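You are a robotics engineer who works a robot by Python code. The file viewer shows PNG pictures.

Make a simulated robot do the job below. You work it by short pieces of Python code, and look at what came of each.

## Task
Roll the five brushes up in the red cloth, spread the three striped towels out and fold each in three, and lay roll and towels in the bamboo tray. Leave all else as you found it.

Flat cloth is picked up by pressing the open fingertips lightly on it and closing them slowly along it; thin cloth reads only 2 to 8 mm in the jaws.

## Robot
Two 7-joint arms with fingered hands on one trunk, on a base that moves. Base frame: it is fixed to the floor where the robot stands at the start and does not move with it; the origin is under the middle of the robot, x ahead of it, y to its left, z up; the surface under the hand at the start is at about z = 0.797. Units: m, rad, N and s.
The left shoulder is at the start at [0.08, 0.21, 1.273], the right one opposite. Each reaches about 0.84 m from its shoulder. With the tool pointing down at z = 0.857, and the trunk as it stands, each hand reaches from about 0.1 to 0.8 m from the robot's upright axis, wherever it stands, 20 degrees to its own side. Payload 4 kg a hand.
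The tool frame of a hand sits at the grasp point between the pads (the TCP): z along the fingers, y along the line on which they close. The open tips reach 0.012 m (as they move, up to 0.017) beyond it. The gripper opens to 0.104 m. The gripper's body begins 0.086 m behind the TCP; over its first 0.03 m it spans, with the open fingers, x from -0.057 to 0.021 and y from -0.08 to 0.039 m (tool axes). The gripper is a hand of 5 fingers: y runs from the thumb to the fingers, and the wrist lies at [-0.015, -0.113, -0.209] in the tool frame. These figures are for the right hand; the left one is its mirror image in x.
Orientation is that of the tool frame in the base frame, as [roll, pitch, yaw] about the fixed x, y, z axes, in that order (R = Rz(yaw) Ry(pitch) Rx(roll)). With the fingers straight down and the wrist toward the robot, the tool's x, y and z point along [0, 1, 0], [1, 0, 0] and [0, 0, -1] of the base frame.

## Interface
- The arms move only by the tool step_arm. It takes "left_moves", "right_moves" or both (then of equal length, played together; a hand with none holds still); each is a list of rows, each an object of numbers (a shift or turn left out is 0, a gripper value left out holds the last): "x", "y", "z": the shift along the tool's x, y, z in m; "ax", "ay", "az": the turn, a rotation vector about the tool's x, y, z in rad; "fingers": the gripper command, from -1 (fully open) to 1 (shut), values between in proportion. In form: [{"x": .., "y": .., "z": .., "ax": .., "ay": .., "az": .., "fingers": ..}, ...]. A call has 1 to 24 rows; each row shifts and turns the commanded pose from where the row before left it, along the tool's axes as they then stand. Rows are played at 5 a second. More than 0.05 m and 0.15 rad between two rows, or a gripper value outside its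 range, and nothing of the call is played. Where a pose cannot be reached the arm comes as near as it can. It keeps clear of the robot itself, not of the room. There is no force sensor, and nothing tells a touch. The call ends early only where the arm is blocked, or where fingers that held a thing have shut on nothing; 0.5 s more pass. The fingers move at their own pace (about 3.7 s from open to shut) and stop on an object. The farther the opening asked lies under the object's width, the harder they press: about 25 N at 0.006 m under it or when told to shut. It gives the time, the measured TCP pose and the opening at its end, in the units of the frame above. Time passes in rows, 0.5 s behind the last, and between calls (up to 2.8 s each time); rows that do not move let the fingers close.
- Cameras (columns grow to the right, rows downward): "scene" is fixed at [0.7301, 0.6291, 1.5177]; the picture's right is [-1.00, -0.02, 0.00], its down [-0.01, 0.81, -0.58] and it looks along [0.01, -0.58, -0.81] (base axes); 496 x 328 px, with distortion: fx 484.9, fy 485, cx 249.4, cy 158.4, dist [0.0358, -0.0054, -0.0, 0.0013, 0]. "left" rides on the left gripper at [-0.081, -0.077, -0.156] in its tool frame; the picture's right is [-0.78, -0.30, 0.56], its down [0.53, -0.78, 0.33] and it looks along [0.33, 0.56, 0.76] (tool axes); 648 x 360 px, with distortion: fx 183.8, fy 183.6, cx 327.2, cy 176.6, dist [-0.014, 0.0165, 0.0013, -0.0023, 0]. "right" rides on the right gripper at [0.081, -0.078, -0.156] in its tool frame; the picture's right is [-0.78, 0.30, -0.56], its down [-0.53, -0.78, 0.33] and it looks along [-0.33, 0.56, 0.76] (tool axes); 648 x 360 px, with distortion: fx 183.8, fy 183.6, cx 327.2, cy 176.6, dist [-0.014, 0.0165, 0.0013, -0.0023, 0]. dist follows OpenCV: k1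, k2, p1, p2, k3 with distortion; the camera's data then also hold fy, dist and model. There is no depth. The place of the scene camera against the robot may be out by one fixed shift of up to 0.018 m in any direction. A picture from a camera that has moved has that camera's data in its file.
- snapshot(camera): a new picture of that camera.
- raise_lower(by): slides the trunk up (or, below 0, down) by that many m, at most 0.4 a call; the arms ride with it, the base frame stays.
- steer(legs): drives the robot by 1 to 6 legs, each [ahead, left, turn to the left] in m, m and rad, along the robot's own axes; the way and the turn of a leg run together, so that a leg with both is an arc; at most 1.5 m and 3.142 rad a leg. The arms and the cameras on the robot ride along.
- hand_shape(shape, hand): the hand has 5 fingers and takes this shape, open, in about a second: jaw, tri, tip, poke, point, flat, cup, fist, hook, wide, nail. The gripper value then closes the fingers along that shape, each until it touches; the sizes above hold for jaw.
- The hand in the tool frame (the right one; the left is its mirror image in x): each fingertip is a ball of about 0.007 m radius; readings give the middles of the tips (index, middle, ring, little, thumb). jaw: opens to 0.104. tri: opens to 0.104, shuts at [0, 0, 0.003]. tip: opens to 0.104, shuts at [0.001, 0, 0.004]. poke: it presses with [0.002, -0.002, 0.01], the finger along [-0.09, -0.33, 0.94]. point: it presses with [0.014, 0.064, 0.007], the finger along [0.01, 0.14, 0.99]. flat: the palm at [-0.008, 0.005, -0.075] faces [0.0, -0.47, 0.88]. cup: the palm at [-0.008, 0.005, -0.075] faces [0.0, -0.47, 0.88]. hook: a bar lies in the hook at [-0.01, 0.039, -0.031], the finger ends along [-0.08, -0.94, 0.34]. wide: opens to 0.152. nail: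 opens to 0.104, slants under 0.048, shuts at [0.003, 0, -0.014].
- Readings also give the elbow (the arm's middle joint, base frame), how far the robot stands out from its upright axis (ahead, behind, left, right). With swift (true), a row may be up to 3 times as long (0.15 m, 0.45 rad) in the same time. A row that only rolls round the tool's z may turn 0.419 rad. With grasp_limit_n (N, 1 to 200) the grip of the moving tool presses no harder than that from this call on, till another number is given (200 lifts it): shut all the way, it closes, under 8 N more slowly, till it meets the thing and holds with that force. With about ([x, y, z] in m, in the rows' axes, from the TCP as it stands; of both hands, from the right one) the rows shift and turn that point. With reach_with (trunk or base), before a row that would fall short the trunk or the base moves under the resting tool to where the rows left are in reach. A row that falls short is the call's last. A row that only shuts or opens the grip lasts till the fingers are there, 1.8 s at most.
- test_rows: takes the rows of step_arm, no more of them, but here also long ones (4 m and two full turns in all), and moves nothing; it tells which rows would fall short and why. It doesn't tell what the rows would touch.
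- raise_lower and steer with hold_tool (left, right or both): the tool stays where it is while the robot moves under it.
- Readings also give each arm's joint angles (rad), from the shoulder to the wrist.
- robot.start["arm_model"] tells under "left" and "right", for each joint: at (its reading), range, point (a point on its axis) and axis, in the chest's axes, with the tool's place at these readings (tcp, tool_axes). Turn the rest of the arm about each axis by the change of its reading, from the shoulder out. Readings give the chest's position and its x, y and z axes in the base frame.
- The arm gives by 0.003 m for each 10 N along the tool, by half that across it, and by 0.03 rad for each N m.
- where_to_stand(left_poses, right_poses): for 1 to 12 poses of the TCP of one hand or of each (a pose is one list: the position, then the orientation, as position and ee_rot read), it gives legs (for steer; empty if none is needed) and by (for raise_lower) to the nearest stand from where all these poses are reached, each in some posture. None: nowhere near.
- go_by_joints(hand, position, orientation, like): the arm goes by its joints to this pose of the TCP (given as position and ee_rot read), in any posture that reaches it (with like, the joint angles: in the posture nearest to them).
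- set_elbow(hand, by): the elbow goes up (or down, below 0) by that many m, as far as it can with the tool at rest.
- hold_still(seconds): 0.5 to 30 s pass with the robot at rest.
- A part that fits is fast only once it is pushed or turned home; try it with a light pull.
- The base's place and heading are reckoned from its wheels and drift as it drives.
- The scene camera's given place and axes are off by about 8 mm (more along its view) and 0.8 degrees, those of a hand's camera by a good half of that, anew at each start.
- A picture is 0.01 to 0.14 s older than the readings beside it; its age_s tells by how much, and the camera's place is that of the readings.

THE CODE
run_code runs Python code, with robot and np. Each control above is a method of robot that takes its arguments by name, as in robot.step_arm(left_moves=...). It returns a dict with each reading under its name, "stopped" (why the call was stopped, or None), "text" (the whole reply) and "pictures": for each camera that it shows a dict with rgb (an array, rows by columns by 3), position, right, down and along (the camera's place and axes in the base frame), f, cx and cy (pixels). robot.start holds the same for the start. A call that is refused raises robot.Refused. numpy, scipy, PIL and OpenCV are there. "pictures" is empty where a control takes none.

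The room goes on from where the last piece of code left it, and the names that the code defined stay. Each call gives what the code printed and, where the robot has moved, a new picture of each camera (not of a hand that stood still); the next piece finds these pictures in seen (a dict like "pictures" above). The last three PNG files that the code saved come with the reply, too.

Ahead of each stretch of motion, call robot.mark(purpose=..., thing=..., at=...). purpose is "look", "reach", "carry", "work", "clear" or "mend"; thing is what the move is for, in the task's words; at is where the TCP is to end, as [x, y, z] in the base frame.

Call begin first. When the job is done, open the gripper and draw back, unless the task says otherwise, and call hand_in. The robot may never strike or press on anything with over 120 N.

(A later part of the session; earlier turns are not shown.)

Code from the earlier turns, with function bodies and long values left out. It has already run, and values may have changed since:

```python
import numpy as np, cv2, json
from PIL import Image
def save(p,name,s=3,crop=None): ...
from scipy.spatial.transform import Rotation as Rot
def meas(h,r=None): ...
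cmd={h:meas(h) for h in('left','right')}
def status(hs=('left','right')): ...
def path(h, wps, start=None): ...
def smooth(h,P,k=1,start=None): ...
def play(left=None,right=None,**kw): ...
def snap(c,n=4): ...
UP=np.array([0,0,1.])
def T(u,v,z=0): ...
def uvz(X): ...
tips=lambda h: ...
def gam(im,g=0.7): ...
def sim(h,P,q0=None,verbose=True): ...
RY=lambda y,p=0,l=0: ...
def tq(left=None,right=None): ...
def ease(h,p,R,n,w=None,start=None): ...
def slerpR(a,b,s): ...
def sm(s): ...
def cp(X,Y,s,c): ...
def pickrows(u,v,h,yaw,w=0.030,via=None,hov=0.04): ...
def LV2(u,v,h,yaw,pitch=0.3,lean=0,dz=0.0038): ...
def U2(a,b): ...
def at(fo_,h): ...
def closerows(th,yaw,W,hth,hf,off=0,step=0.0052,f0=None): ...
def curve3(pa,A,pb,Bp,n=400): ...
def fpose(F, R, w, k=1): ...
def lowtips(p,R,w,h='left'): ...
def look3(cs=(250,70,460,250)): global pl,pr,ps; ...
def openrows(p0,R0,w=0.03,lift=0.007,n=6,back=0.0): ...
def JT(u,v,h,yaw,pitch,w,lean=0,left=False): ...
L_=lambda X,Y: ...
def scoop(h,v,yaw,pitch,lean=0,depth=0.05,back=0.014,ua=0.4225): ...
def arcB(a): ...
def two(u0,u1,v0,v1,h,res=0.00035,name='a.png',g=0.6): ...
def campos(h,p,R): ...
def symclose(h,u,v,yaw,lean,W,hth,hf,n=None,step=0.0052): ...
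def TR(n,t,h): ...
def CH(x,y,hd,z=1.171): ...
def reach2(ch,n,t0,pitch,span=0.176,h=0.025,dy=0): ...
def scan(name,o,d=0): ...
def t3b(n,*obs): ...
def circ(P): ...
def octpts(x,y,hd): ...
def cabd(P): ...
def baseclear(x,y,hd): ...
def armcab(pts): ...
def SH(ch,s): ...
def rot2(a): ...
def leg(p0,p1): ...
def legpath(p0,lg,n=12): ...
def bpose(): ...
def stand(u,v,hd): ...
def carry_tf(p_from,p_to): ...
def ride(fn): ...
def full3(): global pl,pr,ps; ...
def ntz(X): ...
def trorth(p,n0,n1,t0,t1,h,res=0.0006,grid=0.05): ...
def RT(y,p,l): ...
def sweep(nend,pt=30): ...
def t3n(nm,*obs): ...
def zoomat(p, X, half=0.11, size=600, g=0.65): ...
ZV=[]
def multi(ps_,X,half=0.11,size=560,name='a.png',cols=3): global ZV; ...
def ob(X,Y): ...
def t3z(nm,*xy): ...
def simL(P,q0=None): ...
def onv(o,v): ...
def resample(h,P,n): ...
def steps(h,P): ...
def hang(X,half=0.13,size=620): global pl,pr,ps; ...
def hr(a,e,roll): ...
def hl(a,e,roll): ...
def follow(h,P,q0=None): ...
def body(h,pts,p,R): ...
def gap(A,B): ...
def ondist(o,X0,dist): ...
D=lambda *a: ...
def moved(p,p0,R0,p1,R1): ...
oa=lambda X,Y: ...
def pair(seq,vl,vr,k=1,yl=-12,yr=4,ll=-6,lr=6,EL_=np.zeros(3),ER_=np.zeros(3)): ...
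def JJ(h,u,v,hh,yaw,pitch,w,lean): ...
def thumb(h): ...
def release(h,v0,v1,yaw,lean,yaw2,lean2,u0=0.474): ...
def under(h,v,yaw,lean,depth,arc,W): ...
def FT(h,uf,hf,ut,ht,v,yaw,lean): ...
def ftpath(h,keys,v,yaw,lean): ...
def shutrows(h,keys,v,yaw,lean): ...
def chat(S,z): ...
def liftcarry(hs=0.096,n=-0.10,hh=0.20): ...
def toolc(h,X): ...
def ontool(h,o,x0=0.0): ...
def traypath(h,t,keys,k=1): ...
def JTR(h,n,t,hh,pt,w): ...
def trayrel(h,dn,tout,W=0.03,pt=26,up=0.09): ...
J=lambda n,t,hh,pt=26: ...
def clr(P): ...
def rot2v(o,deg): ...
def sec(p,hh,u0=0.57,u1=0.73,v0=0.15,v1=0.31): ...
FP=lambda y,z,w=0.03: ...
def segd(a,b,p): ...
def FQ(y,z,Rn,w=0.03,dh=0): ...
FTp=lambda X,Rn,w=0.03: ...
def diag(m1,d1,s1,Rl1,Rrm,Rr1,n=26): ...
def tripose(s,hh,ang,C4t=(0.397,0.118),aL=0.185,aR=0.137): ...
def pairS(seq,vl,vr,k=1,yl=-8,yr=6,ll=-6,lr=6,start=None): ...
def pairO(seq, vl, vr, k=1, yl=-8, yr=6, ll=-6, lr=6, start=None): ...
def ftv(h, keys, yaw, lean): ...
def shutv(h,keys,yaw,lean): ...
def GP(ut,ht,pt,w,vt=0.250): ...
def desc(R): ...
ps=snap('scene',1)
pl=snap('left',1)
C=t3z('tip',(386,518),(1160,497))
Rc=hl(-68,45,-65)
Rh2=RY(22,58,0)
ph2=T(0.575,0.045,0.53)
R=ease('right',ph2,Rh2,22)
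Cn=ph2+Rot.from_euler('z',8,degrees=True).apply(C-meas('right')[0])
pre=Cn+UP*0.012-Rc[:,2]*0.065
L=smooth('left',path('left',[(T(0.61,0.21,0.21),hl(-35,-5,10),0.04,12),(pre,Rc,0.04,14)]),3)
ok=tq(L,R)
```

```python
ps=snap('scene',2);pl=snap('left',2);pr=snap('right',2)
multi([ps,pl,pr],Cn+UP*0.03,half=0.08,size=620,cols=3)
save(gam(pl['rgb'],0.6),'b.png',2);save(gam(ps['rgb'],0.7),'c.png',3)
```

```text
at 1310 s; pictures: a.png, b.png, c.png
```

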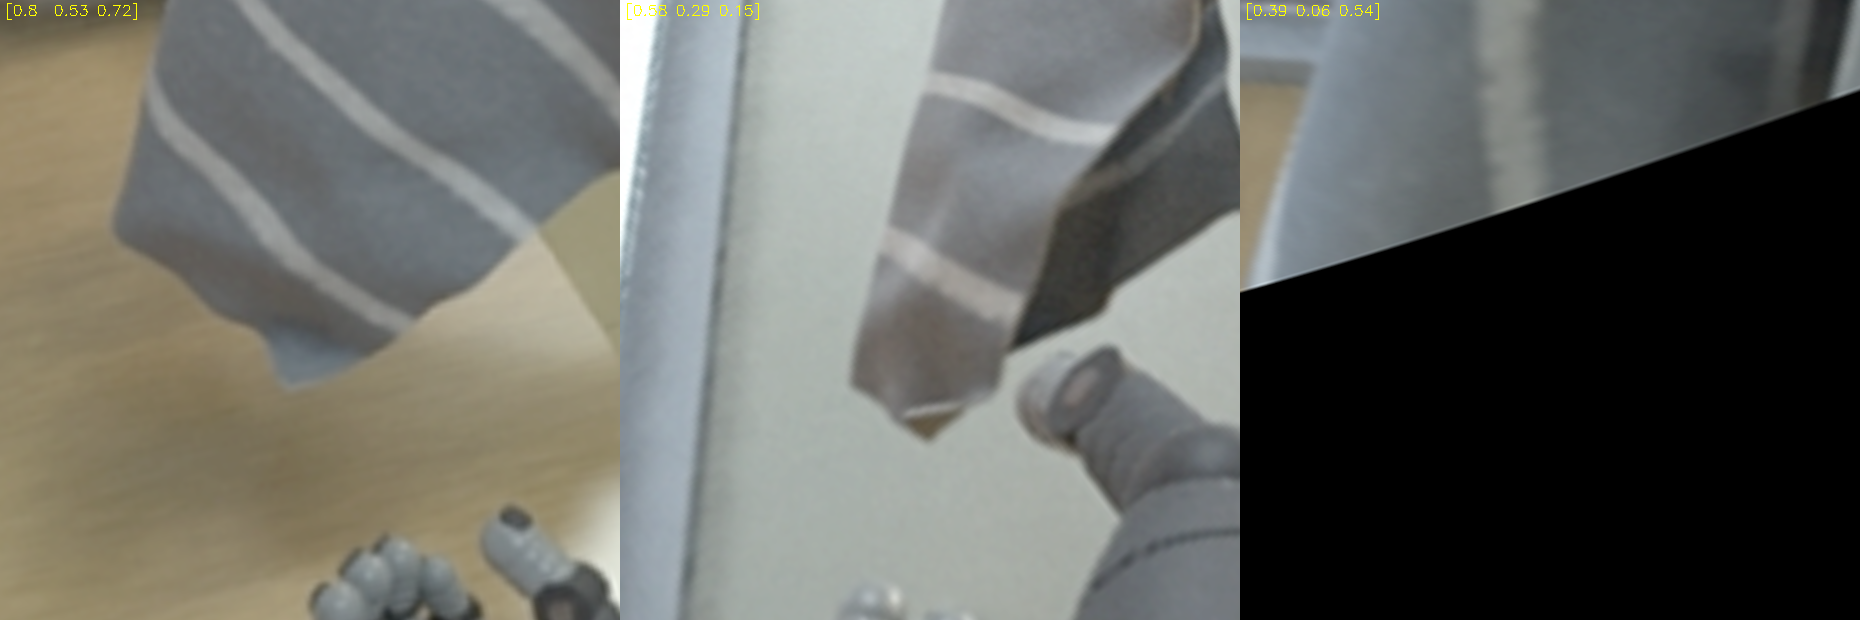

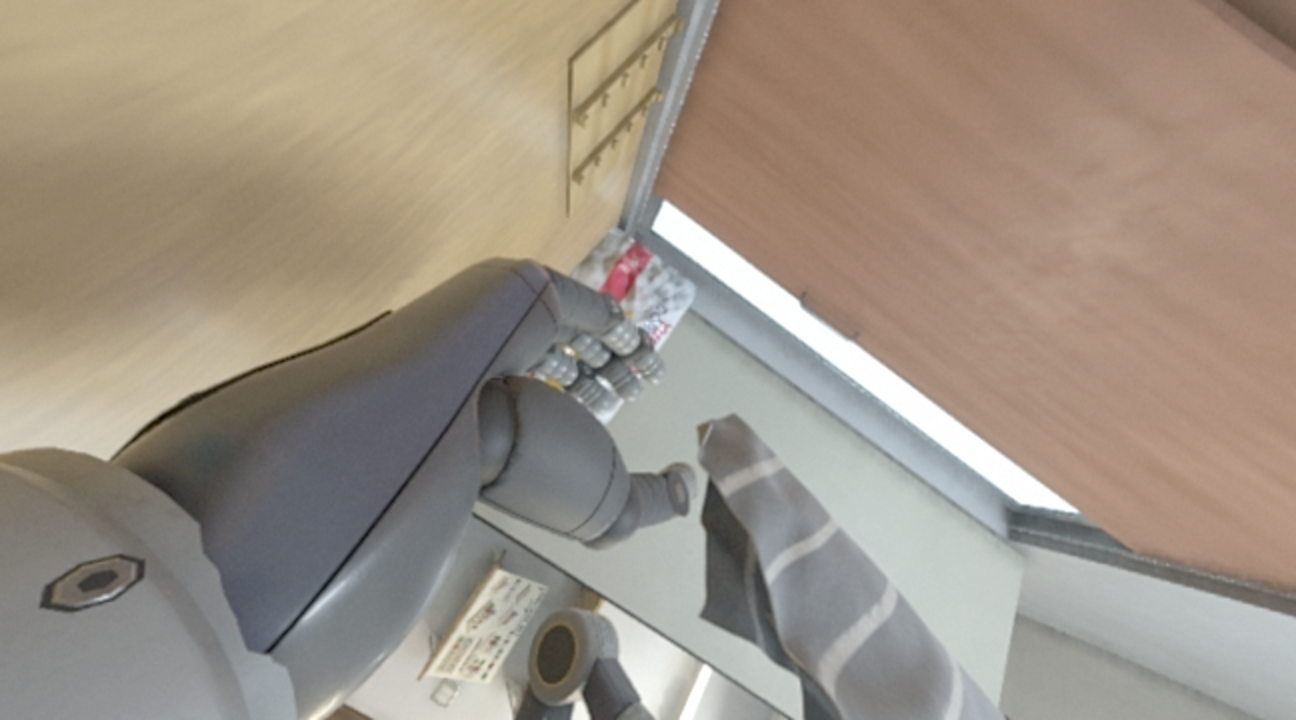

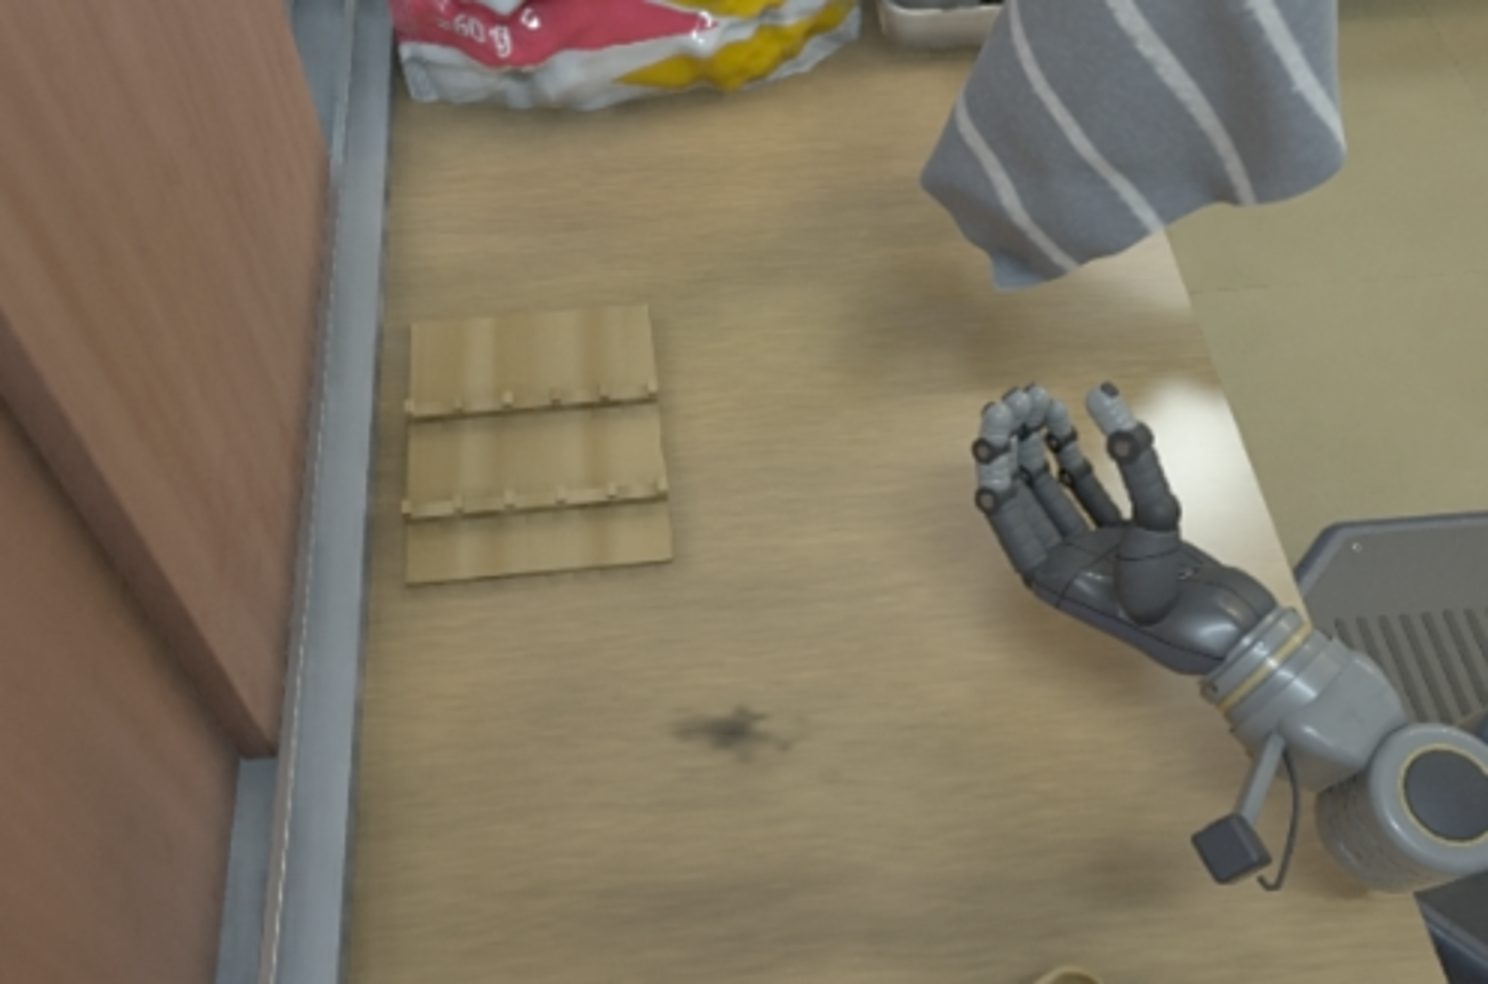

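```python
for nm,a,b in[('tip a',(290,386),(903,415)),('tip b',(290,386),(930,440)),('tip c',(290,386),(965,405)),('stripe end',(405,327),(1015,308)),('hem bend',(115,232),(852,383)),('crease hem a',(262,335),(930,440)),('crease hem b',(262,335),(903,415)),('crease side a',(370,355),(965,405)),('crease side b',(370,355),(998,385)),('stripe2 end',(530,237),(1110,135))]:
    X=t3z(nm,a,b);print('   ',toolc('left',X))
multi([ps,pl],T(0.625,0.075,0.235),half=0.04,size=800,cols=2,name='b.png')
```

```text
tip a [0.631 0.08  0.22 ] [0.8 0.8]
    [-0.001   0.0102  0.0635]
tip b [0.628 0.074 0.214] [1. 1.]
    [0.0071 0.0141 0.0624]
tip c [0.623 0.077 0.219] [6.7 6.7]
    [0.0068 0.0066 0.0633]
stripe end [0.602 0.09  0.241] [0.1 0.1]
    [ 0.0082 -0.0262  0.0644]
hem bend [0.662 0.033 0.246] [0.9 0.9]
    [-0.002   0.0327  0.1214]
crease hem a [0.631 0.058 0.219] [0.2 0.2]
    [0.0133 0.0195 0.077 ]
crease hem b [0.635 0.065 0.225] [1.8 1.8]
    [0.0045 0.0153 0.078 ]
crease side a [0.612 0.081 0.222] [4.5 4.5]
    [ 0.0119 -0.0038  0.0597]
crease side b [0.608 0.081 0.225] [0.2 0.2]
    [ 0.0138 -0.0082  0.0601]
stripe2 end [0.576 0.105 0.277] [0. 0.]
    [ 0.0078 -0.0725  0.0729]
at 1310 s; pictures: b.png
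```

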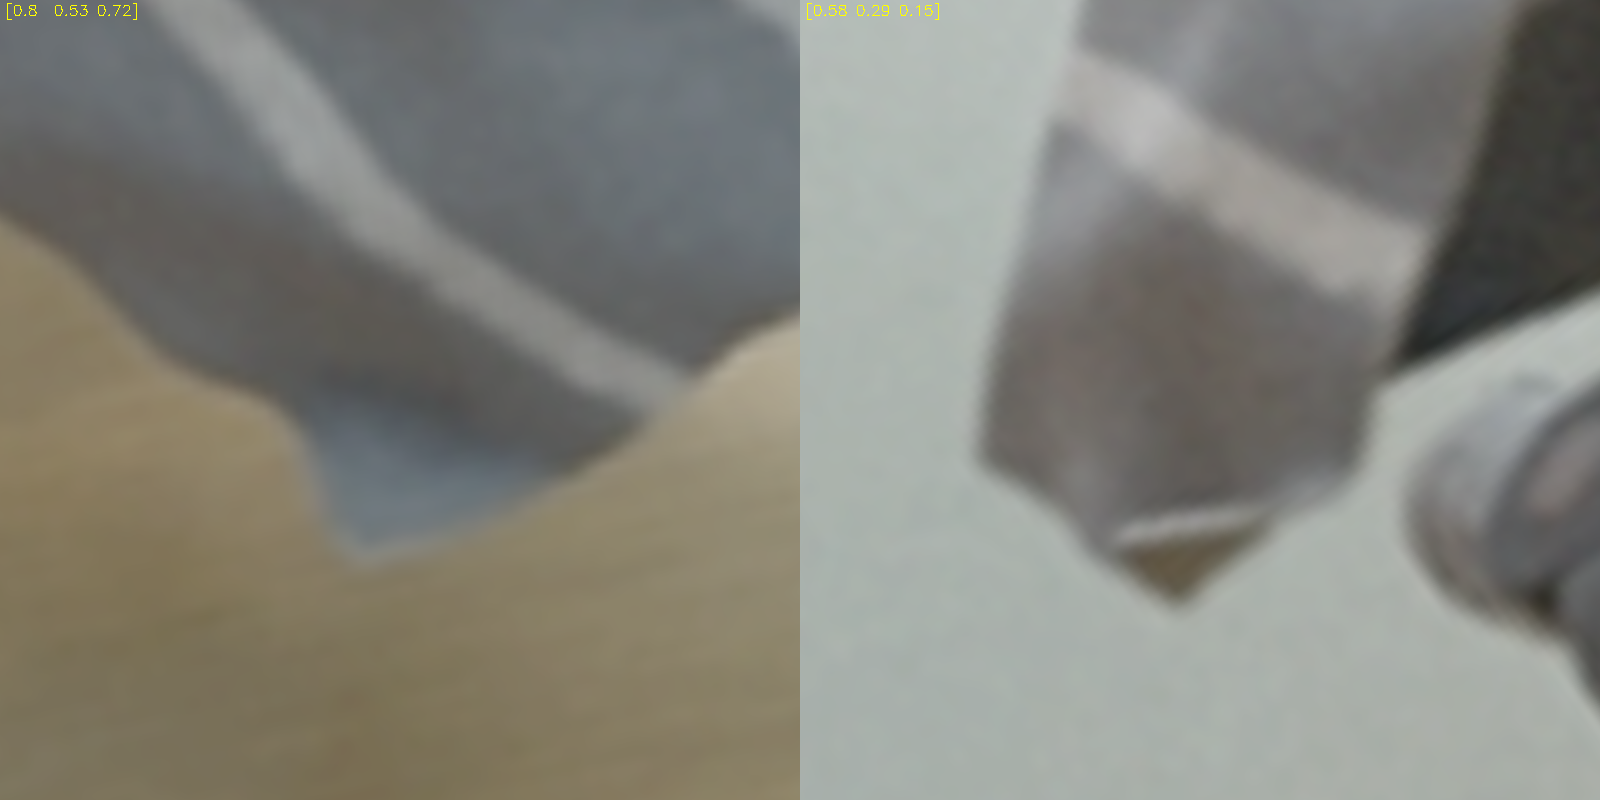

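```python
off=T(0.631,0.080,0.220)-meas('right')[0]
for yw_,pt_ in[(67,58),(72,55)]:
    Rh3=RY(yw_,pt_,0);o=Rot.from_euler('z',yw_-22,degrees=True).apply(off);Cn=T(0.605,0.065,0.222);ph3=Cn-o+UP*0.003
    R=ease('right',ph3,Rh3,14);print(uvz(ph3).round(3),tq(None,R),steps('right',R));sim('right',R)
for a in(-78,-84):
    Rc=hl(a,45,-65);pre=Cn+UP*0.008-Rc[:,2]*0.06;L=ease('left',pre,Rc,10);print(tq(L,R));simL(L)
```

```text
[0.59  0.001 0.532] (True, 'every row is in reach') (0.004, 0.07)
err 0.0000 bottle 0.085 margin 0.68 elbow_h 0.31 q [ 0.29  1.41 -0.48  1.21  1.7  -1.   -0.55]
[ 0.596 -0.     0.532] (True, 'every row is in reach') (0.004, 0.078)
err 0.0000 bottle 0.086 margin 0.68 elbow_h 0.31 q [ 0.24  1.48 -0.43  1.04  1.76 -1.13 -0.65]
(True, 'every row is in reach')
L err 0.0000 cab 0.213 margin 0.60 elbow [0.2  0.22 0.1 ] [ 0.15  0.52  0.17  1.01  1.68 -1.41  1.18]
(True, 'every row is in reach')
L err 0.0000 cab 0.213 margin 0.48 elbow [0.23 0.23 0.12] [ 0.19  0.62  0.15  0.85  1.67 -1.52  1.15]
at 1311 s; pictures: scene
```

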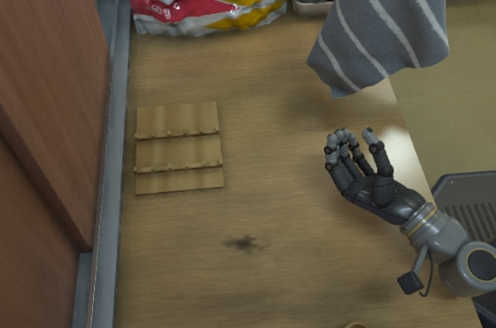

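```python
Rc=hl(-80,45,-65);pre=Cn+UP*0.008-Rc[:,2]*0.06;L=ease('left',pre,Rc,14)
ok=tq(L,R);print(ok);assert ok[0]
robot.mark(purpose='reach',thing='grey striped towel, lowest corner',at=list(map(float,pre)))
play(left=L,right=R,grasp_limit_n=18);status()
```

```text
(True, 'every row is in reach')
left p [0.5805 0.1759 0.982 ] err mm [-1.2  2.2 -2.6] rot [-0.3 -0.1 -0.4] open 0.0405 elbow [0.183, 0.242, 0.906] q [0.169, 0.541, 0.169, 0.969, 1.669, -1.456, 1.176]
right p [0.5917 0.0663 1.3252] err mm [-0.4 -0.8 -3.5] rot [-0.6 -0.3  0.3] open 0.0039 elbow [0.385, -0.271, 1.1241] q [0.283, 1.466, -0.492, 1.082, 1.82, -1.084, -0.651]
t 1314.4 stopped None chest [-0.0033, -0.0093, 1.1727]
at 1315 s; pictures: scene, right, left
```

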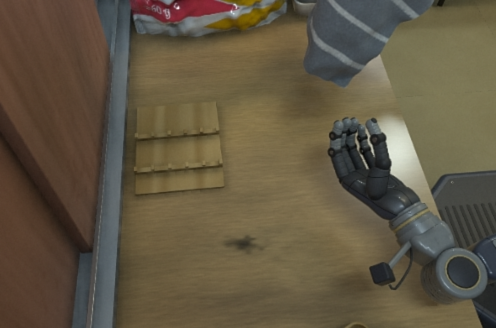

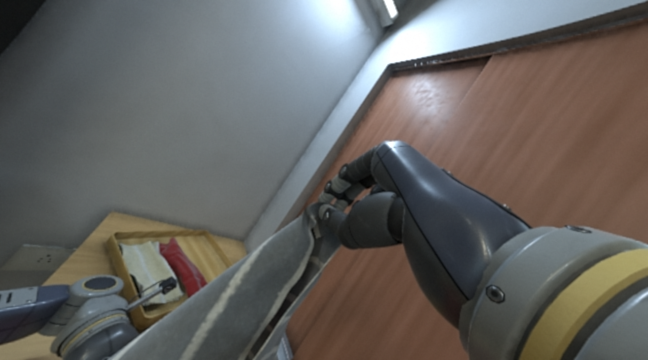

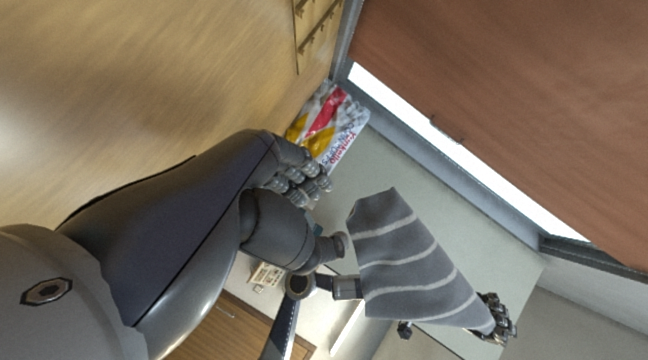

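```python
ps=snap('scene',2);pl=snap('left',2)
multi([ps,pl],Cn+UP*0.025,half=0.06,size=800,cols=2)
```

```text
at 1316 s; pictures: a.png
```

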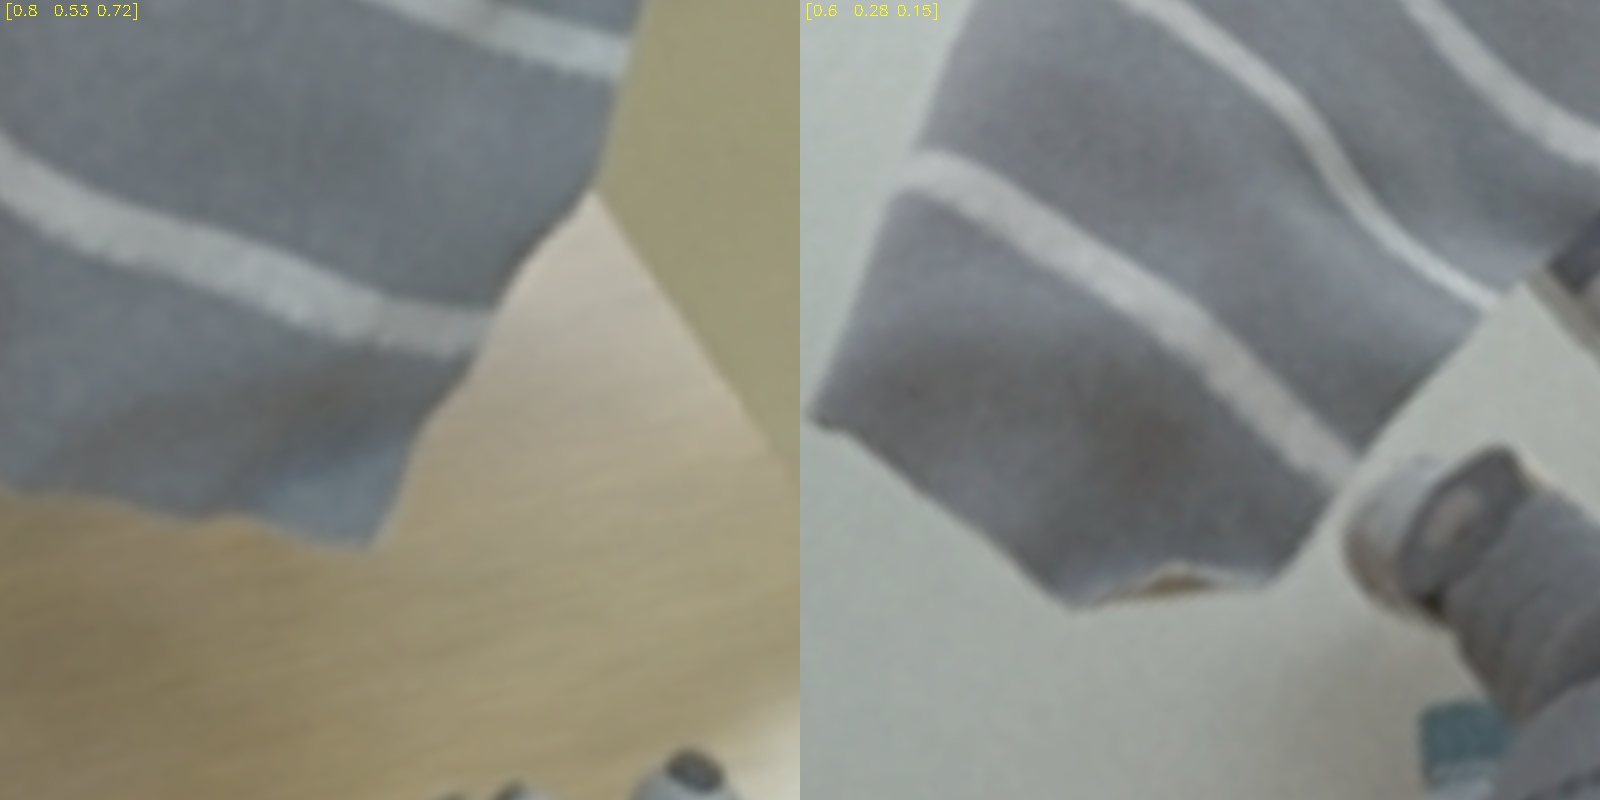

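```python
PT={}
for nm,a,b in[('tip',(376,548),(1178,568)),('stripe end',(482,335),(1347,474)),('crease hem',(235,517),(1075,606)),('crease side',(420,435),(1272,586)),('stripe2 end',(626,60),(1492,305))]:
    X=t3z(nm,a,b);PT[nm]=X;print('   ',toolc('left',X))
```

```text
tip [0.609 0.067 0.22 ] [0.9 0.9]
    [-0.0017  0.0073  0.0551]
stripe end [0.583 0.05  0.24 ] [1.5 1.5]
    [ 0.0216 -0.0097  0.0786]
crease hem [0.625 0.051 0.219] [1.6 1.6]
    [-0.0082  0.0255  0.0676]
crease side [0.595 0.05  0.222] [0.5 0.5]
    [0.0175 0.0078 0.0676]
stripe2 end [0.555 0.038 0.277] [0.8 0.8]
    [ 0.0403 -0.041   0.1092]
at 1316 s; pictures: none, as the robot has not moved
```

```python
pc,Qc=cmd['left'];tg=pc+Qc@np.array([0.001,0.011,0.072])
L=path('left',[(pc+Qc@np.array([0.001,0.008,0.03]),Qc,0.036,3),(pc+Qc@np.array([0.001,0.011,0.058]),Qc,0.032,3),(tg,Qc,0.028,2)]);L=smooth('left',L,1)
L+=[(tg,Qc,1.0)]
ok=tq(L);print(ok,steps('left',L));simL(L);assert ok[0]
robot.mark(purpose='reach',thing='grey striped towel, lowest corner',at=list(map(float,tg)))
play(left=L,grasp_limit_n=18);status()
ps=snap('scene',3);pl=snap('left',3)
multi([ps,pl],tg+UP*0.015,half=0.06,size=800,cols=2)
```

```text
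(True, 'every row is in reach') (0.01, 0.0)
L err 0.0000 cab 0.213 margin 0.58 elbow [0.22 0.2  0.11] [ 0.04  0.57  0.14  1.07  1.66 -1.29  1.28]
left p [0.6016 0.121  1.0256] err mm [-0.2  2.  -2.5] rot [-0.3 -0.1 -0.4] open 0.0 elbow [0.192, 0.227, 0.909] q [0.045, 0.564, 0.145, 1.08, 1.656, -1.297, 1.288]
right p [0.5919 0.0661 1.3251] err mm [-0.2 -1.  -3.6] rot [-0.6 -0.2  0.3] open 0.0039 elbow [0.385, -0.271, 1.1241] q [0.283, 1.466, -0.492, 1.082, 1.82, -1.084, -0.651]
t 1319.7 stopped None chest [-0.0032, -0.0094, 1.1727]
at 1320 s; pictures: scene, left, a.png
```

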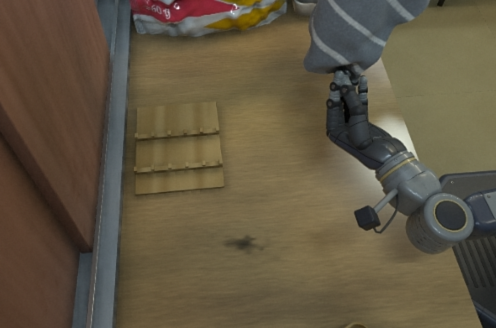

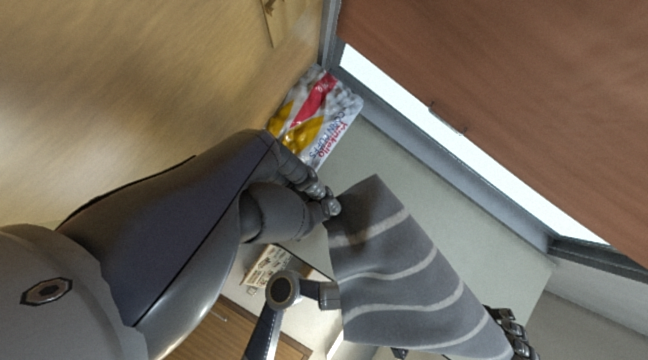

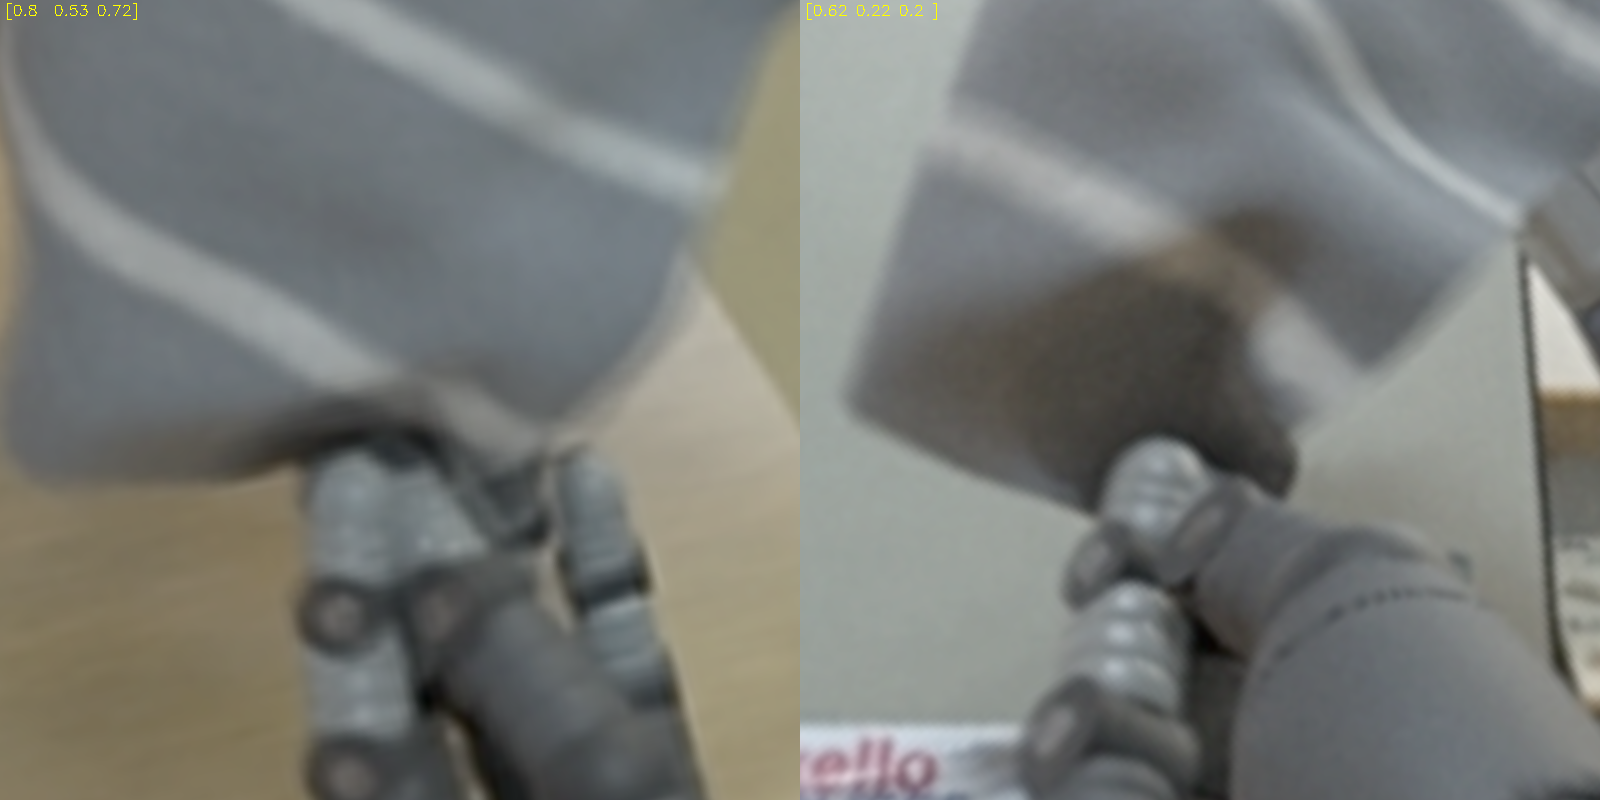

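```python
print([toolc('left',t) for t in tips('left')])
ps=snap('scene',4);pl=snap('left',4)
multi([ps,pl],meas('left')[0],half=0.035,size=800,cols=2)
ims=[ZV[0][1],ZV[1][1]];Image.fromarray(gam(np.hstack(ims),0.75)).save('a.png')
```

```text
[array([-0.007 ,  0.0024,  0.004 ]), array([0.0109, 0.0018, 0.005 ]), array([ 0.0282, -0.0003,  0.0006]), array([ 0.0427,  0.0005, -0.0121]), array([ 0.0009, -0.0018,  0.0028])]
at 1324 s; pictures: a.png
```

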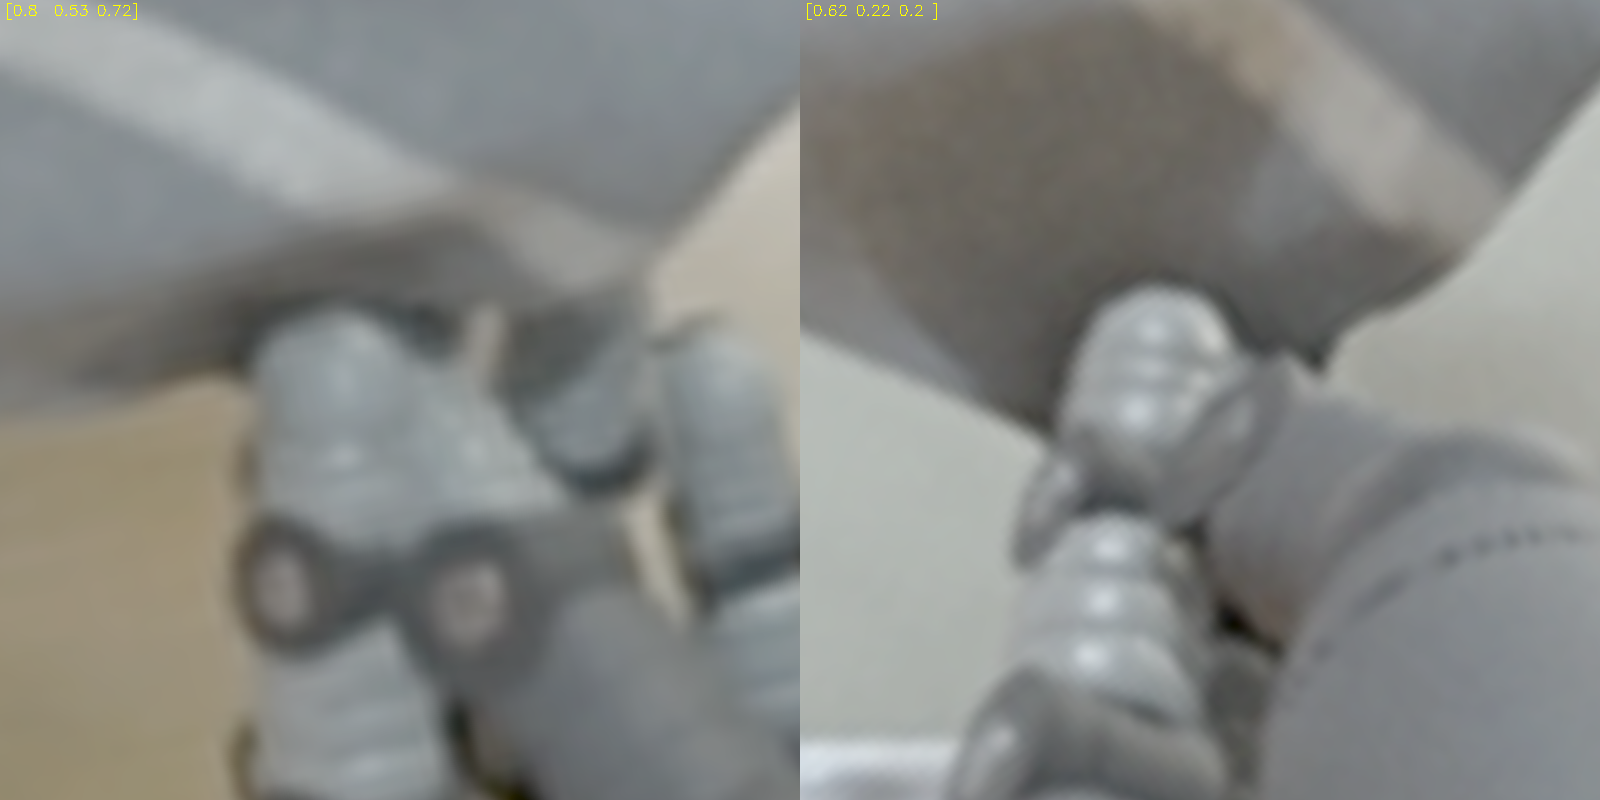

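```python
pc,Qc=cmd['left'];tg2=pc+D(-0.006,0.04,-0.012)
L=ease('left',tg2,Qc,5)
robot.mark(purpose='work',thing='spread the grey striped towel',at=list(map(float,tg2)))
play(left=L,grasp_limit_n=18);print([toolc('left',t) for t in tips('left')])
ps=snap('scene',2);pl=snap('left',2)
multi([ps,pl],meas('left')[0]+D(0,-0.02,0.02),half=0.06,size=800,cols=2)
```

```text
[array([-0.0039,  0.0011,  0.0031]), array([0.0119, 0.0057, 0.008 ]), array([ 0.0282, -0.0003,  0.0006]), array([ 0.0427,  0.0005, -0.0121]), array([0.0039, 0.0046, 0.0004])]
at 1326 s; pictures: scene, left, a.png
```

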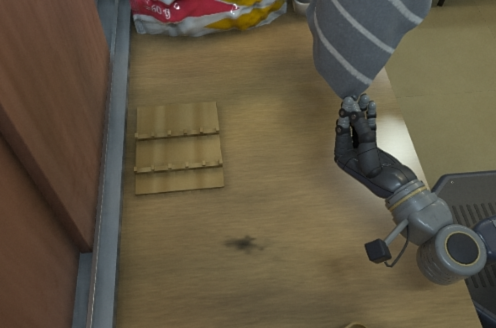

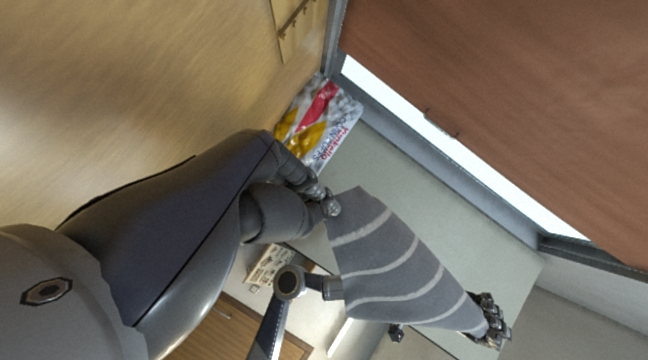

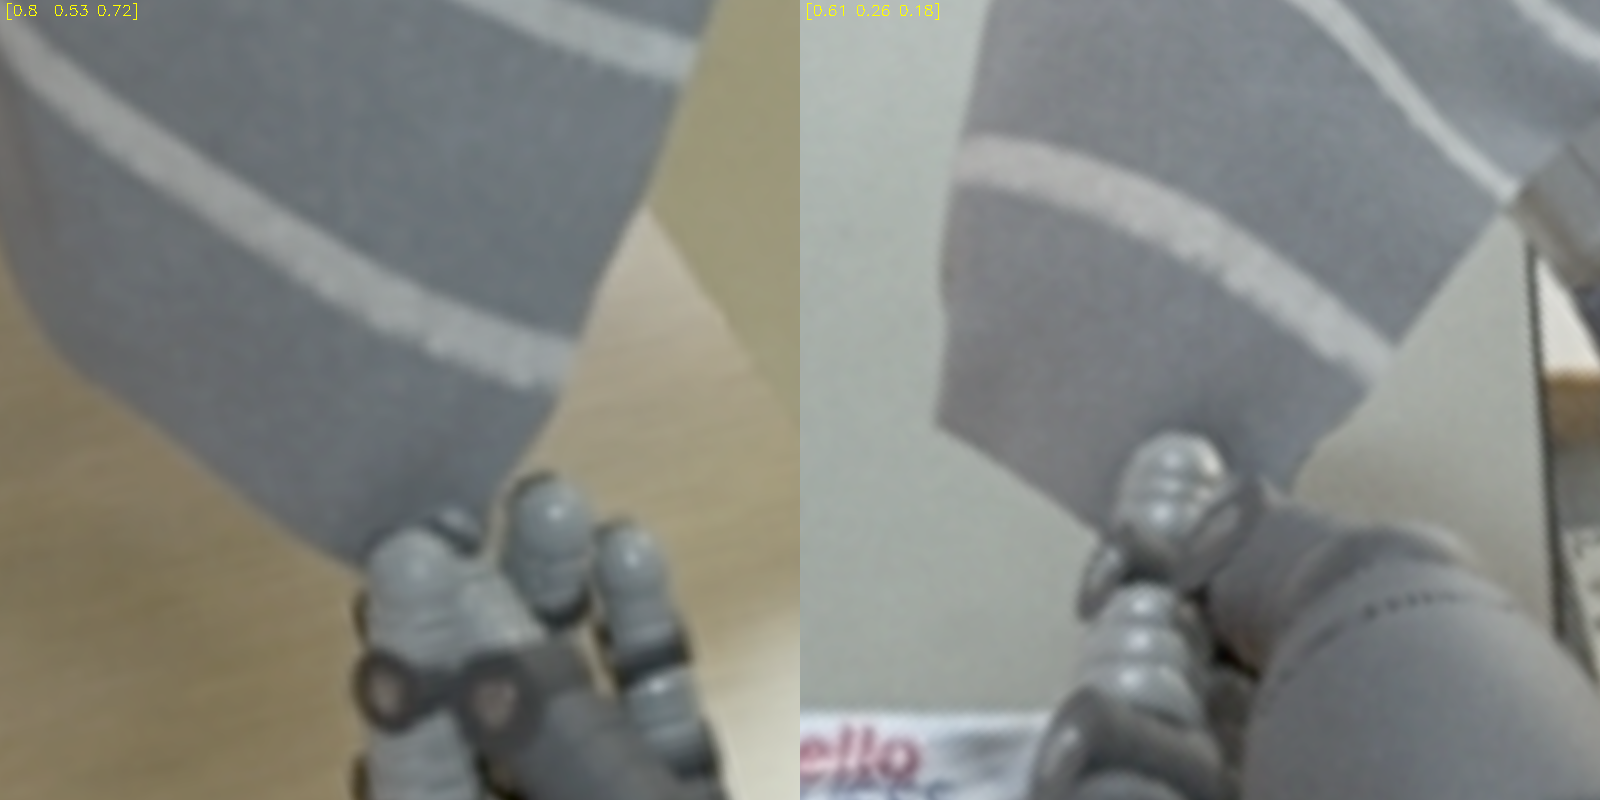

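```python
pr=snap('right',5);pl=snap('left',4)
multi([pr,pl],meas('right')[0]-UP*0.025,half=0.06,size=850,cols=2)
Image.fromarray(gam(np.hstack([ZV[0][1],ZV[1][1]]),0.7)).save('a.png')
print([toolc('right',t) for t in tips('right')],np.linalg.norm(meas('left')[0]-meas('right')[0]))
save(gam(pr['rgb'],0.55),'b.png',5,(150,150,400,360))
```

```text
[array([0.0068, 0.0107, 0.0049]), array([-0.0109,  0.0067,  0.0024]), array([-0.0284,  0.0046,  0.    ]), array([-0.0431,  0.0058, -0.0119]), array([ 0.0012, -0.0021, -0.    ])] 0.3254130298559047
at 1330 s; pictures: a.png, b.png
```

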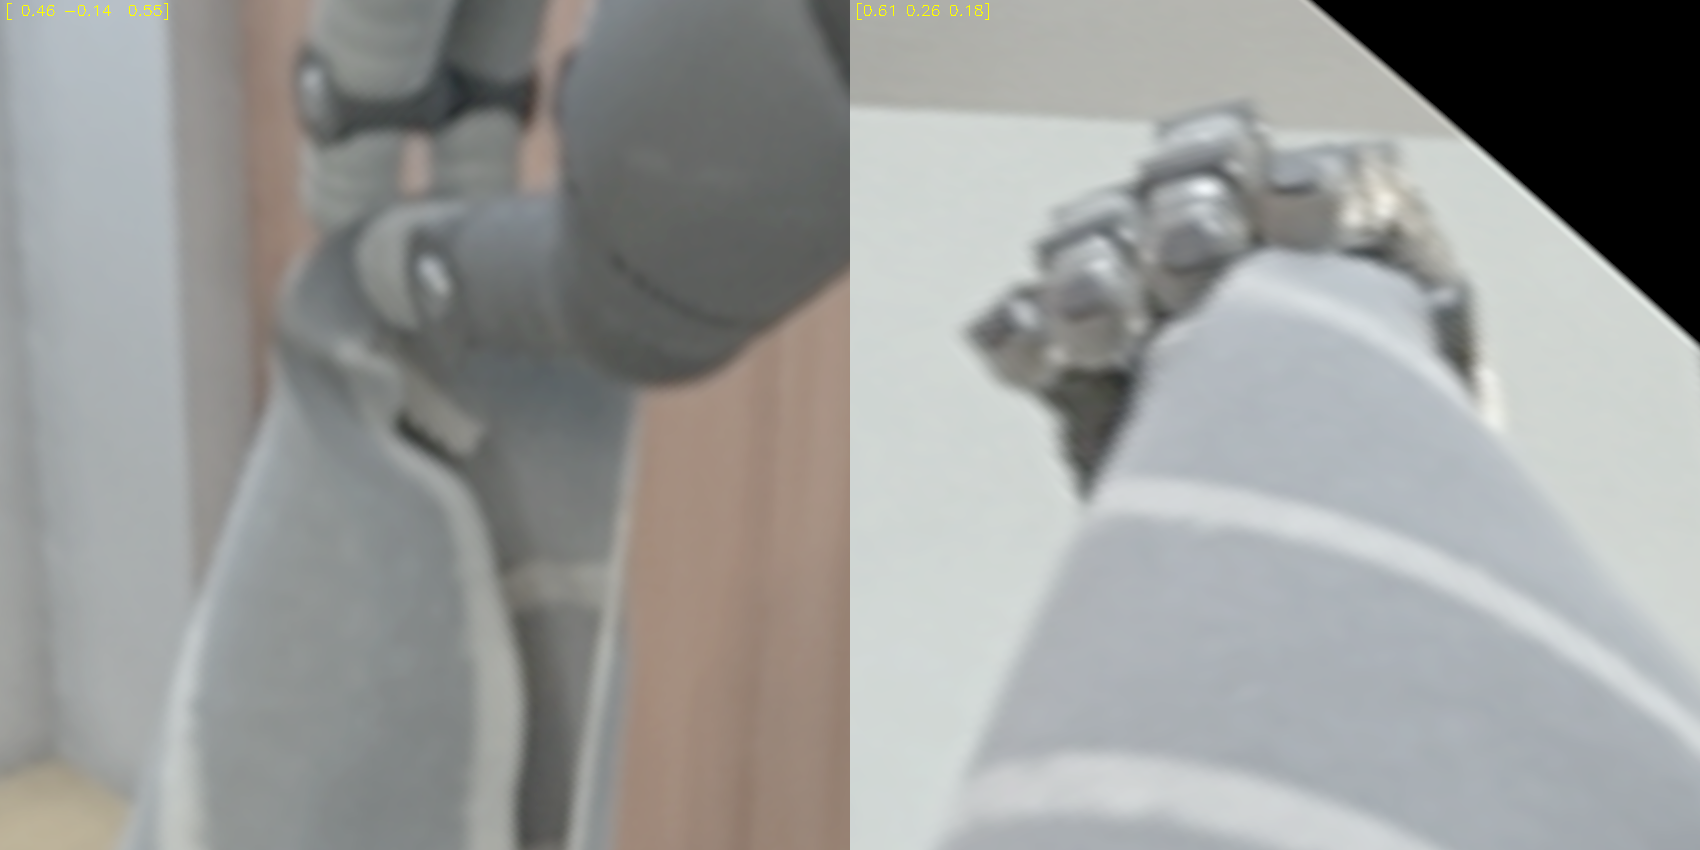

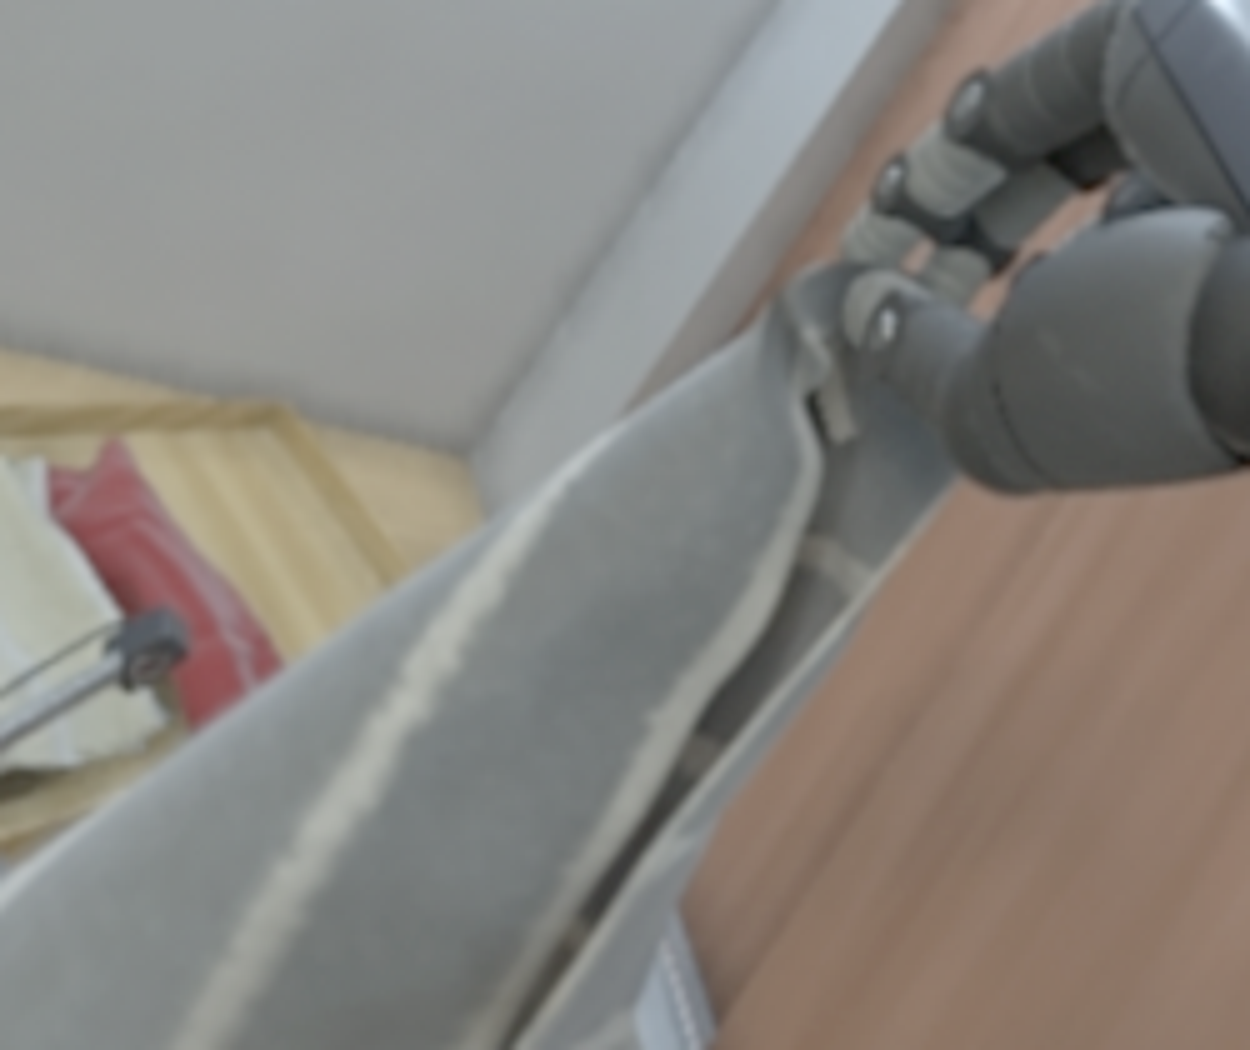

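```python
pl0,Rl0=cmd['left'];pr0,Rr0=cmd['right'];m0=(pl0+pr0)/2;d0=pr0-pl0;s0=np.linalg.norm(d0);d0=d0/s0;print(s0)
def diag2(pl1,pr1,Rlm,Rl1,Rr1,n=26):
    m1=(pl1+pr1)/2;d1=pr1-pl1;s1=np.linalg.norm(d1);d1=d1/s1;L=[];R=[]
    for i in range(1,n+1):
        t=i/n;s=0.4*t+0.6*sm(t);d=d0*(1-s)+d1*s;d/=np.linalg.norm(d);sp=s0+(s1-s0)*min(1,3*s)-0.012*4*s*(1-s);m=m0+(m1-m0)*s
        Rl=slerpR(Rl0,Rlm,s*2) if s<0.5 else slerpR(Rlm,Rl1,s*2-1)
        L.append((m-d*sp/2,Rl,None));R.append((m+d*sp/2,slerpR(Rr0,Rr1,s),None))
    return L,R
def tri2(s,hh,ang,C4t=(0.413,0.15)): return tripose(s,hh,ang,C4t,0.200,0.116)
a,b=tri2(0.0,0.25,-30);print(uvz(a),uvz(b))
for Rr1 in[RY(32,28,0),RY(25,20,0)]:
  for Rl1,Rlm in[(hl(-65,-10,0),hl(-72,20,-30)),(hl(-55,-15,10),hl(-68,18,-28))]:
    L,R=diag2(a,b,Rlm,Rl1,Rr1);print(tq(L,R),steps('left',L),steps('right',R));simL(L);sim('right',R)
```

```text
0.3255114277283035
[0.513  0.3232 0.25  ] [0.355  0.0495 0.25  ]
(True, 'every row is in reach') (0.012, 0.072) (0.018, 0.037)
L err 0.0000 cab 0.147 margin 0.50 elbow [0.18 0.27 0.1 ] [ 0.62  0.48  0.26  1.65  1.23 -1.5   0.45]
err 0.0000 bottle 0.104 margin 0.21 elbow_h 0.23 q [ 0.2   1.09 -1.31  2.35  0.24 -1.69  1.07]
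(True, 'every row is in reach') (0.012, 0.08) (0.018, 0.037)
L err 0.0000 cab 0.147 margin 0.62 elbow [0.15 0.24 0.09] [ 0.57  0.37  0.28  1.79  1.16 -1.34  0.34]
err 0.0000 bottle 0.104 margin 0.21 elbow_h 0.23 q [ 0.2   1.09 -1.31  2.35  0.24 -1.69  1.07]
(True, 'every row is in reach') (0.012, 0.072) (0.018, 0.045)
L err 0.0000 cab 0.147 margin 0.50 elbow [0.18 0.27 0.1 ] [ 0.62  0.48  0.26  1.65  1.23 -1.5   0.45]
err 0.0000 bottle 0.078 margin 0.17 elbow_h 0.29 q [ 0.11  1.35 -1.29  2.25  0.52 -1.84  1.32]
(True, 'every row is in reach') (0.012, 0.08) (0.018, 0.045)
L err 0.0000 cab 0.147 margin 0.62 elbow [0.15 0.24 0.09] [ 0.57  0.37  0.28  1.79  1.16 -1.34  0.34]
err 0.0000 bottle 0.078 margin 0.17 elbow_h 0.29 q [ 0.11  1.35 -1.29  2.25  0.52 -1.84  1.32]
at 1330 s; pictures: scene
```

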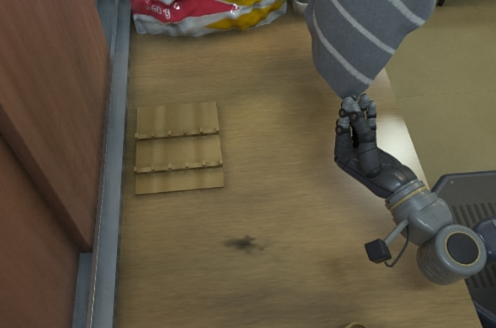

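```python
L,R=diag2(a,b,hl(-68,18,-28),hl(-55,-15,10),RY(32,28,0),n=24)
ok=tq(L,R);print(ok,steps('left',L),steps('right',R));assert ok[0]
robot.mark(purpose='work',thing='spread the grey striped towel',at=list(map(float,L[-1][0])))
play(left=L,right=R,grasp_limit_n=18);status()
hang(T(0.44,0.18,0.15),half=0.2)
```

```text
(True, 'every row is in reach') (0.013, 0.086) (0.019, 0.04)
left p [0.4732 0.3807 1.0454] err mm [ 0.1  1.5 -1.6] rot [ 0.4  0.3 -0.5] open 0.0 elbow [0.126, 0.262, 0.887] q [0.574, 0.38, 0.283, 1.794, 1.154, -1.353, 0.344]
right p [0.347  0.0926 1.0431] err mm [-0.1  3.2 -3.9] rot [-0.3  0.1  0.3] open 0.0039 elbow [0.36, -0.258, 1.039] q [0.215, 1.121, -1.36, 2.347, 0.227, -1.677, 1.122]
t 1336.0 stopped None chest [-0.0046, -0.0087, 1.1729]
at 1336 s; pictures: scene, right, left, a.png
```

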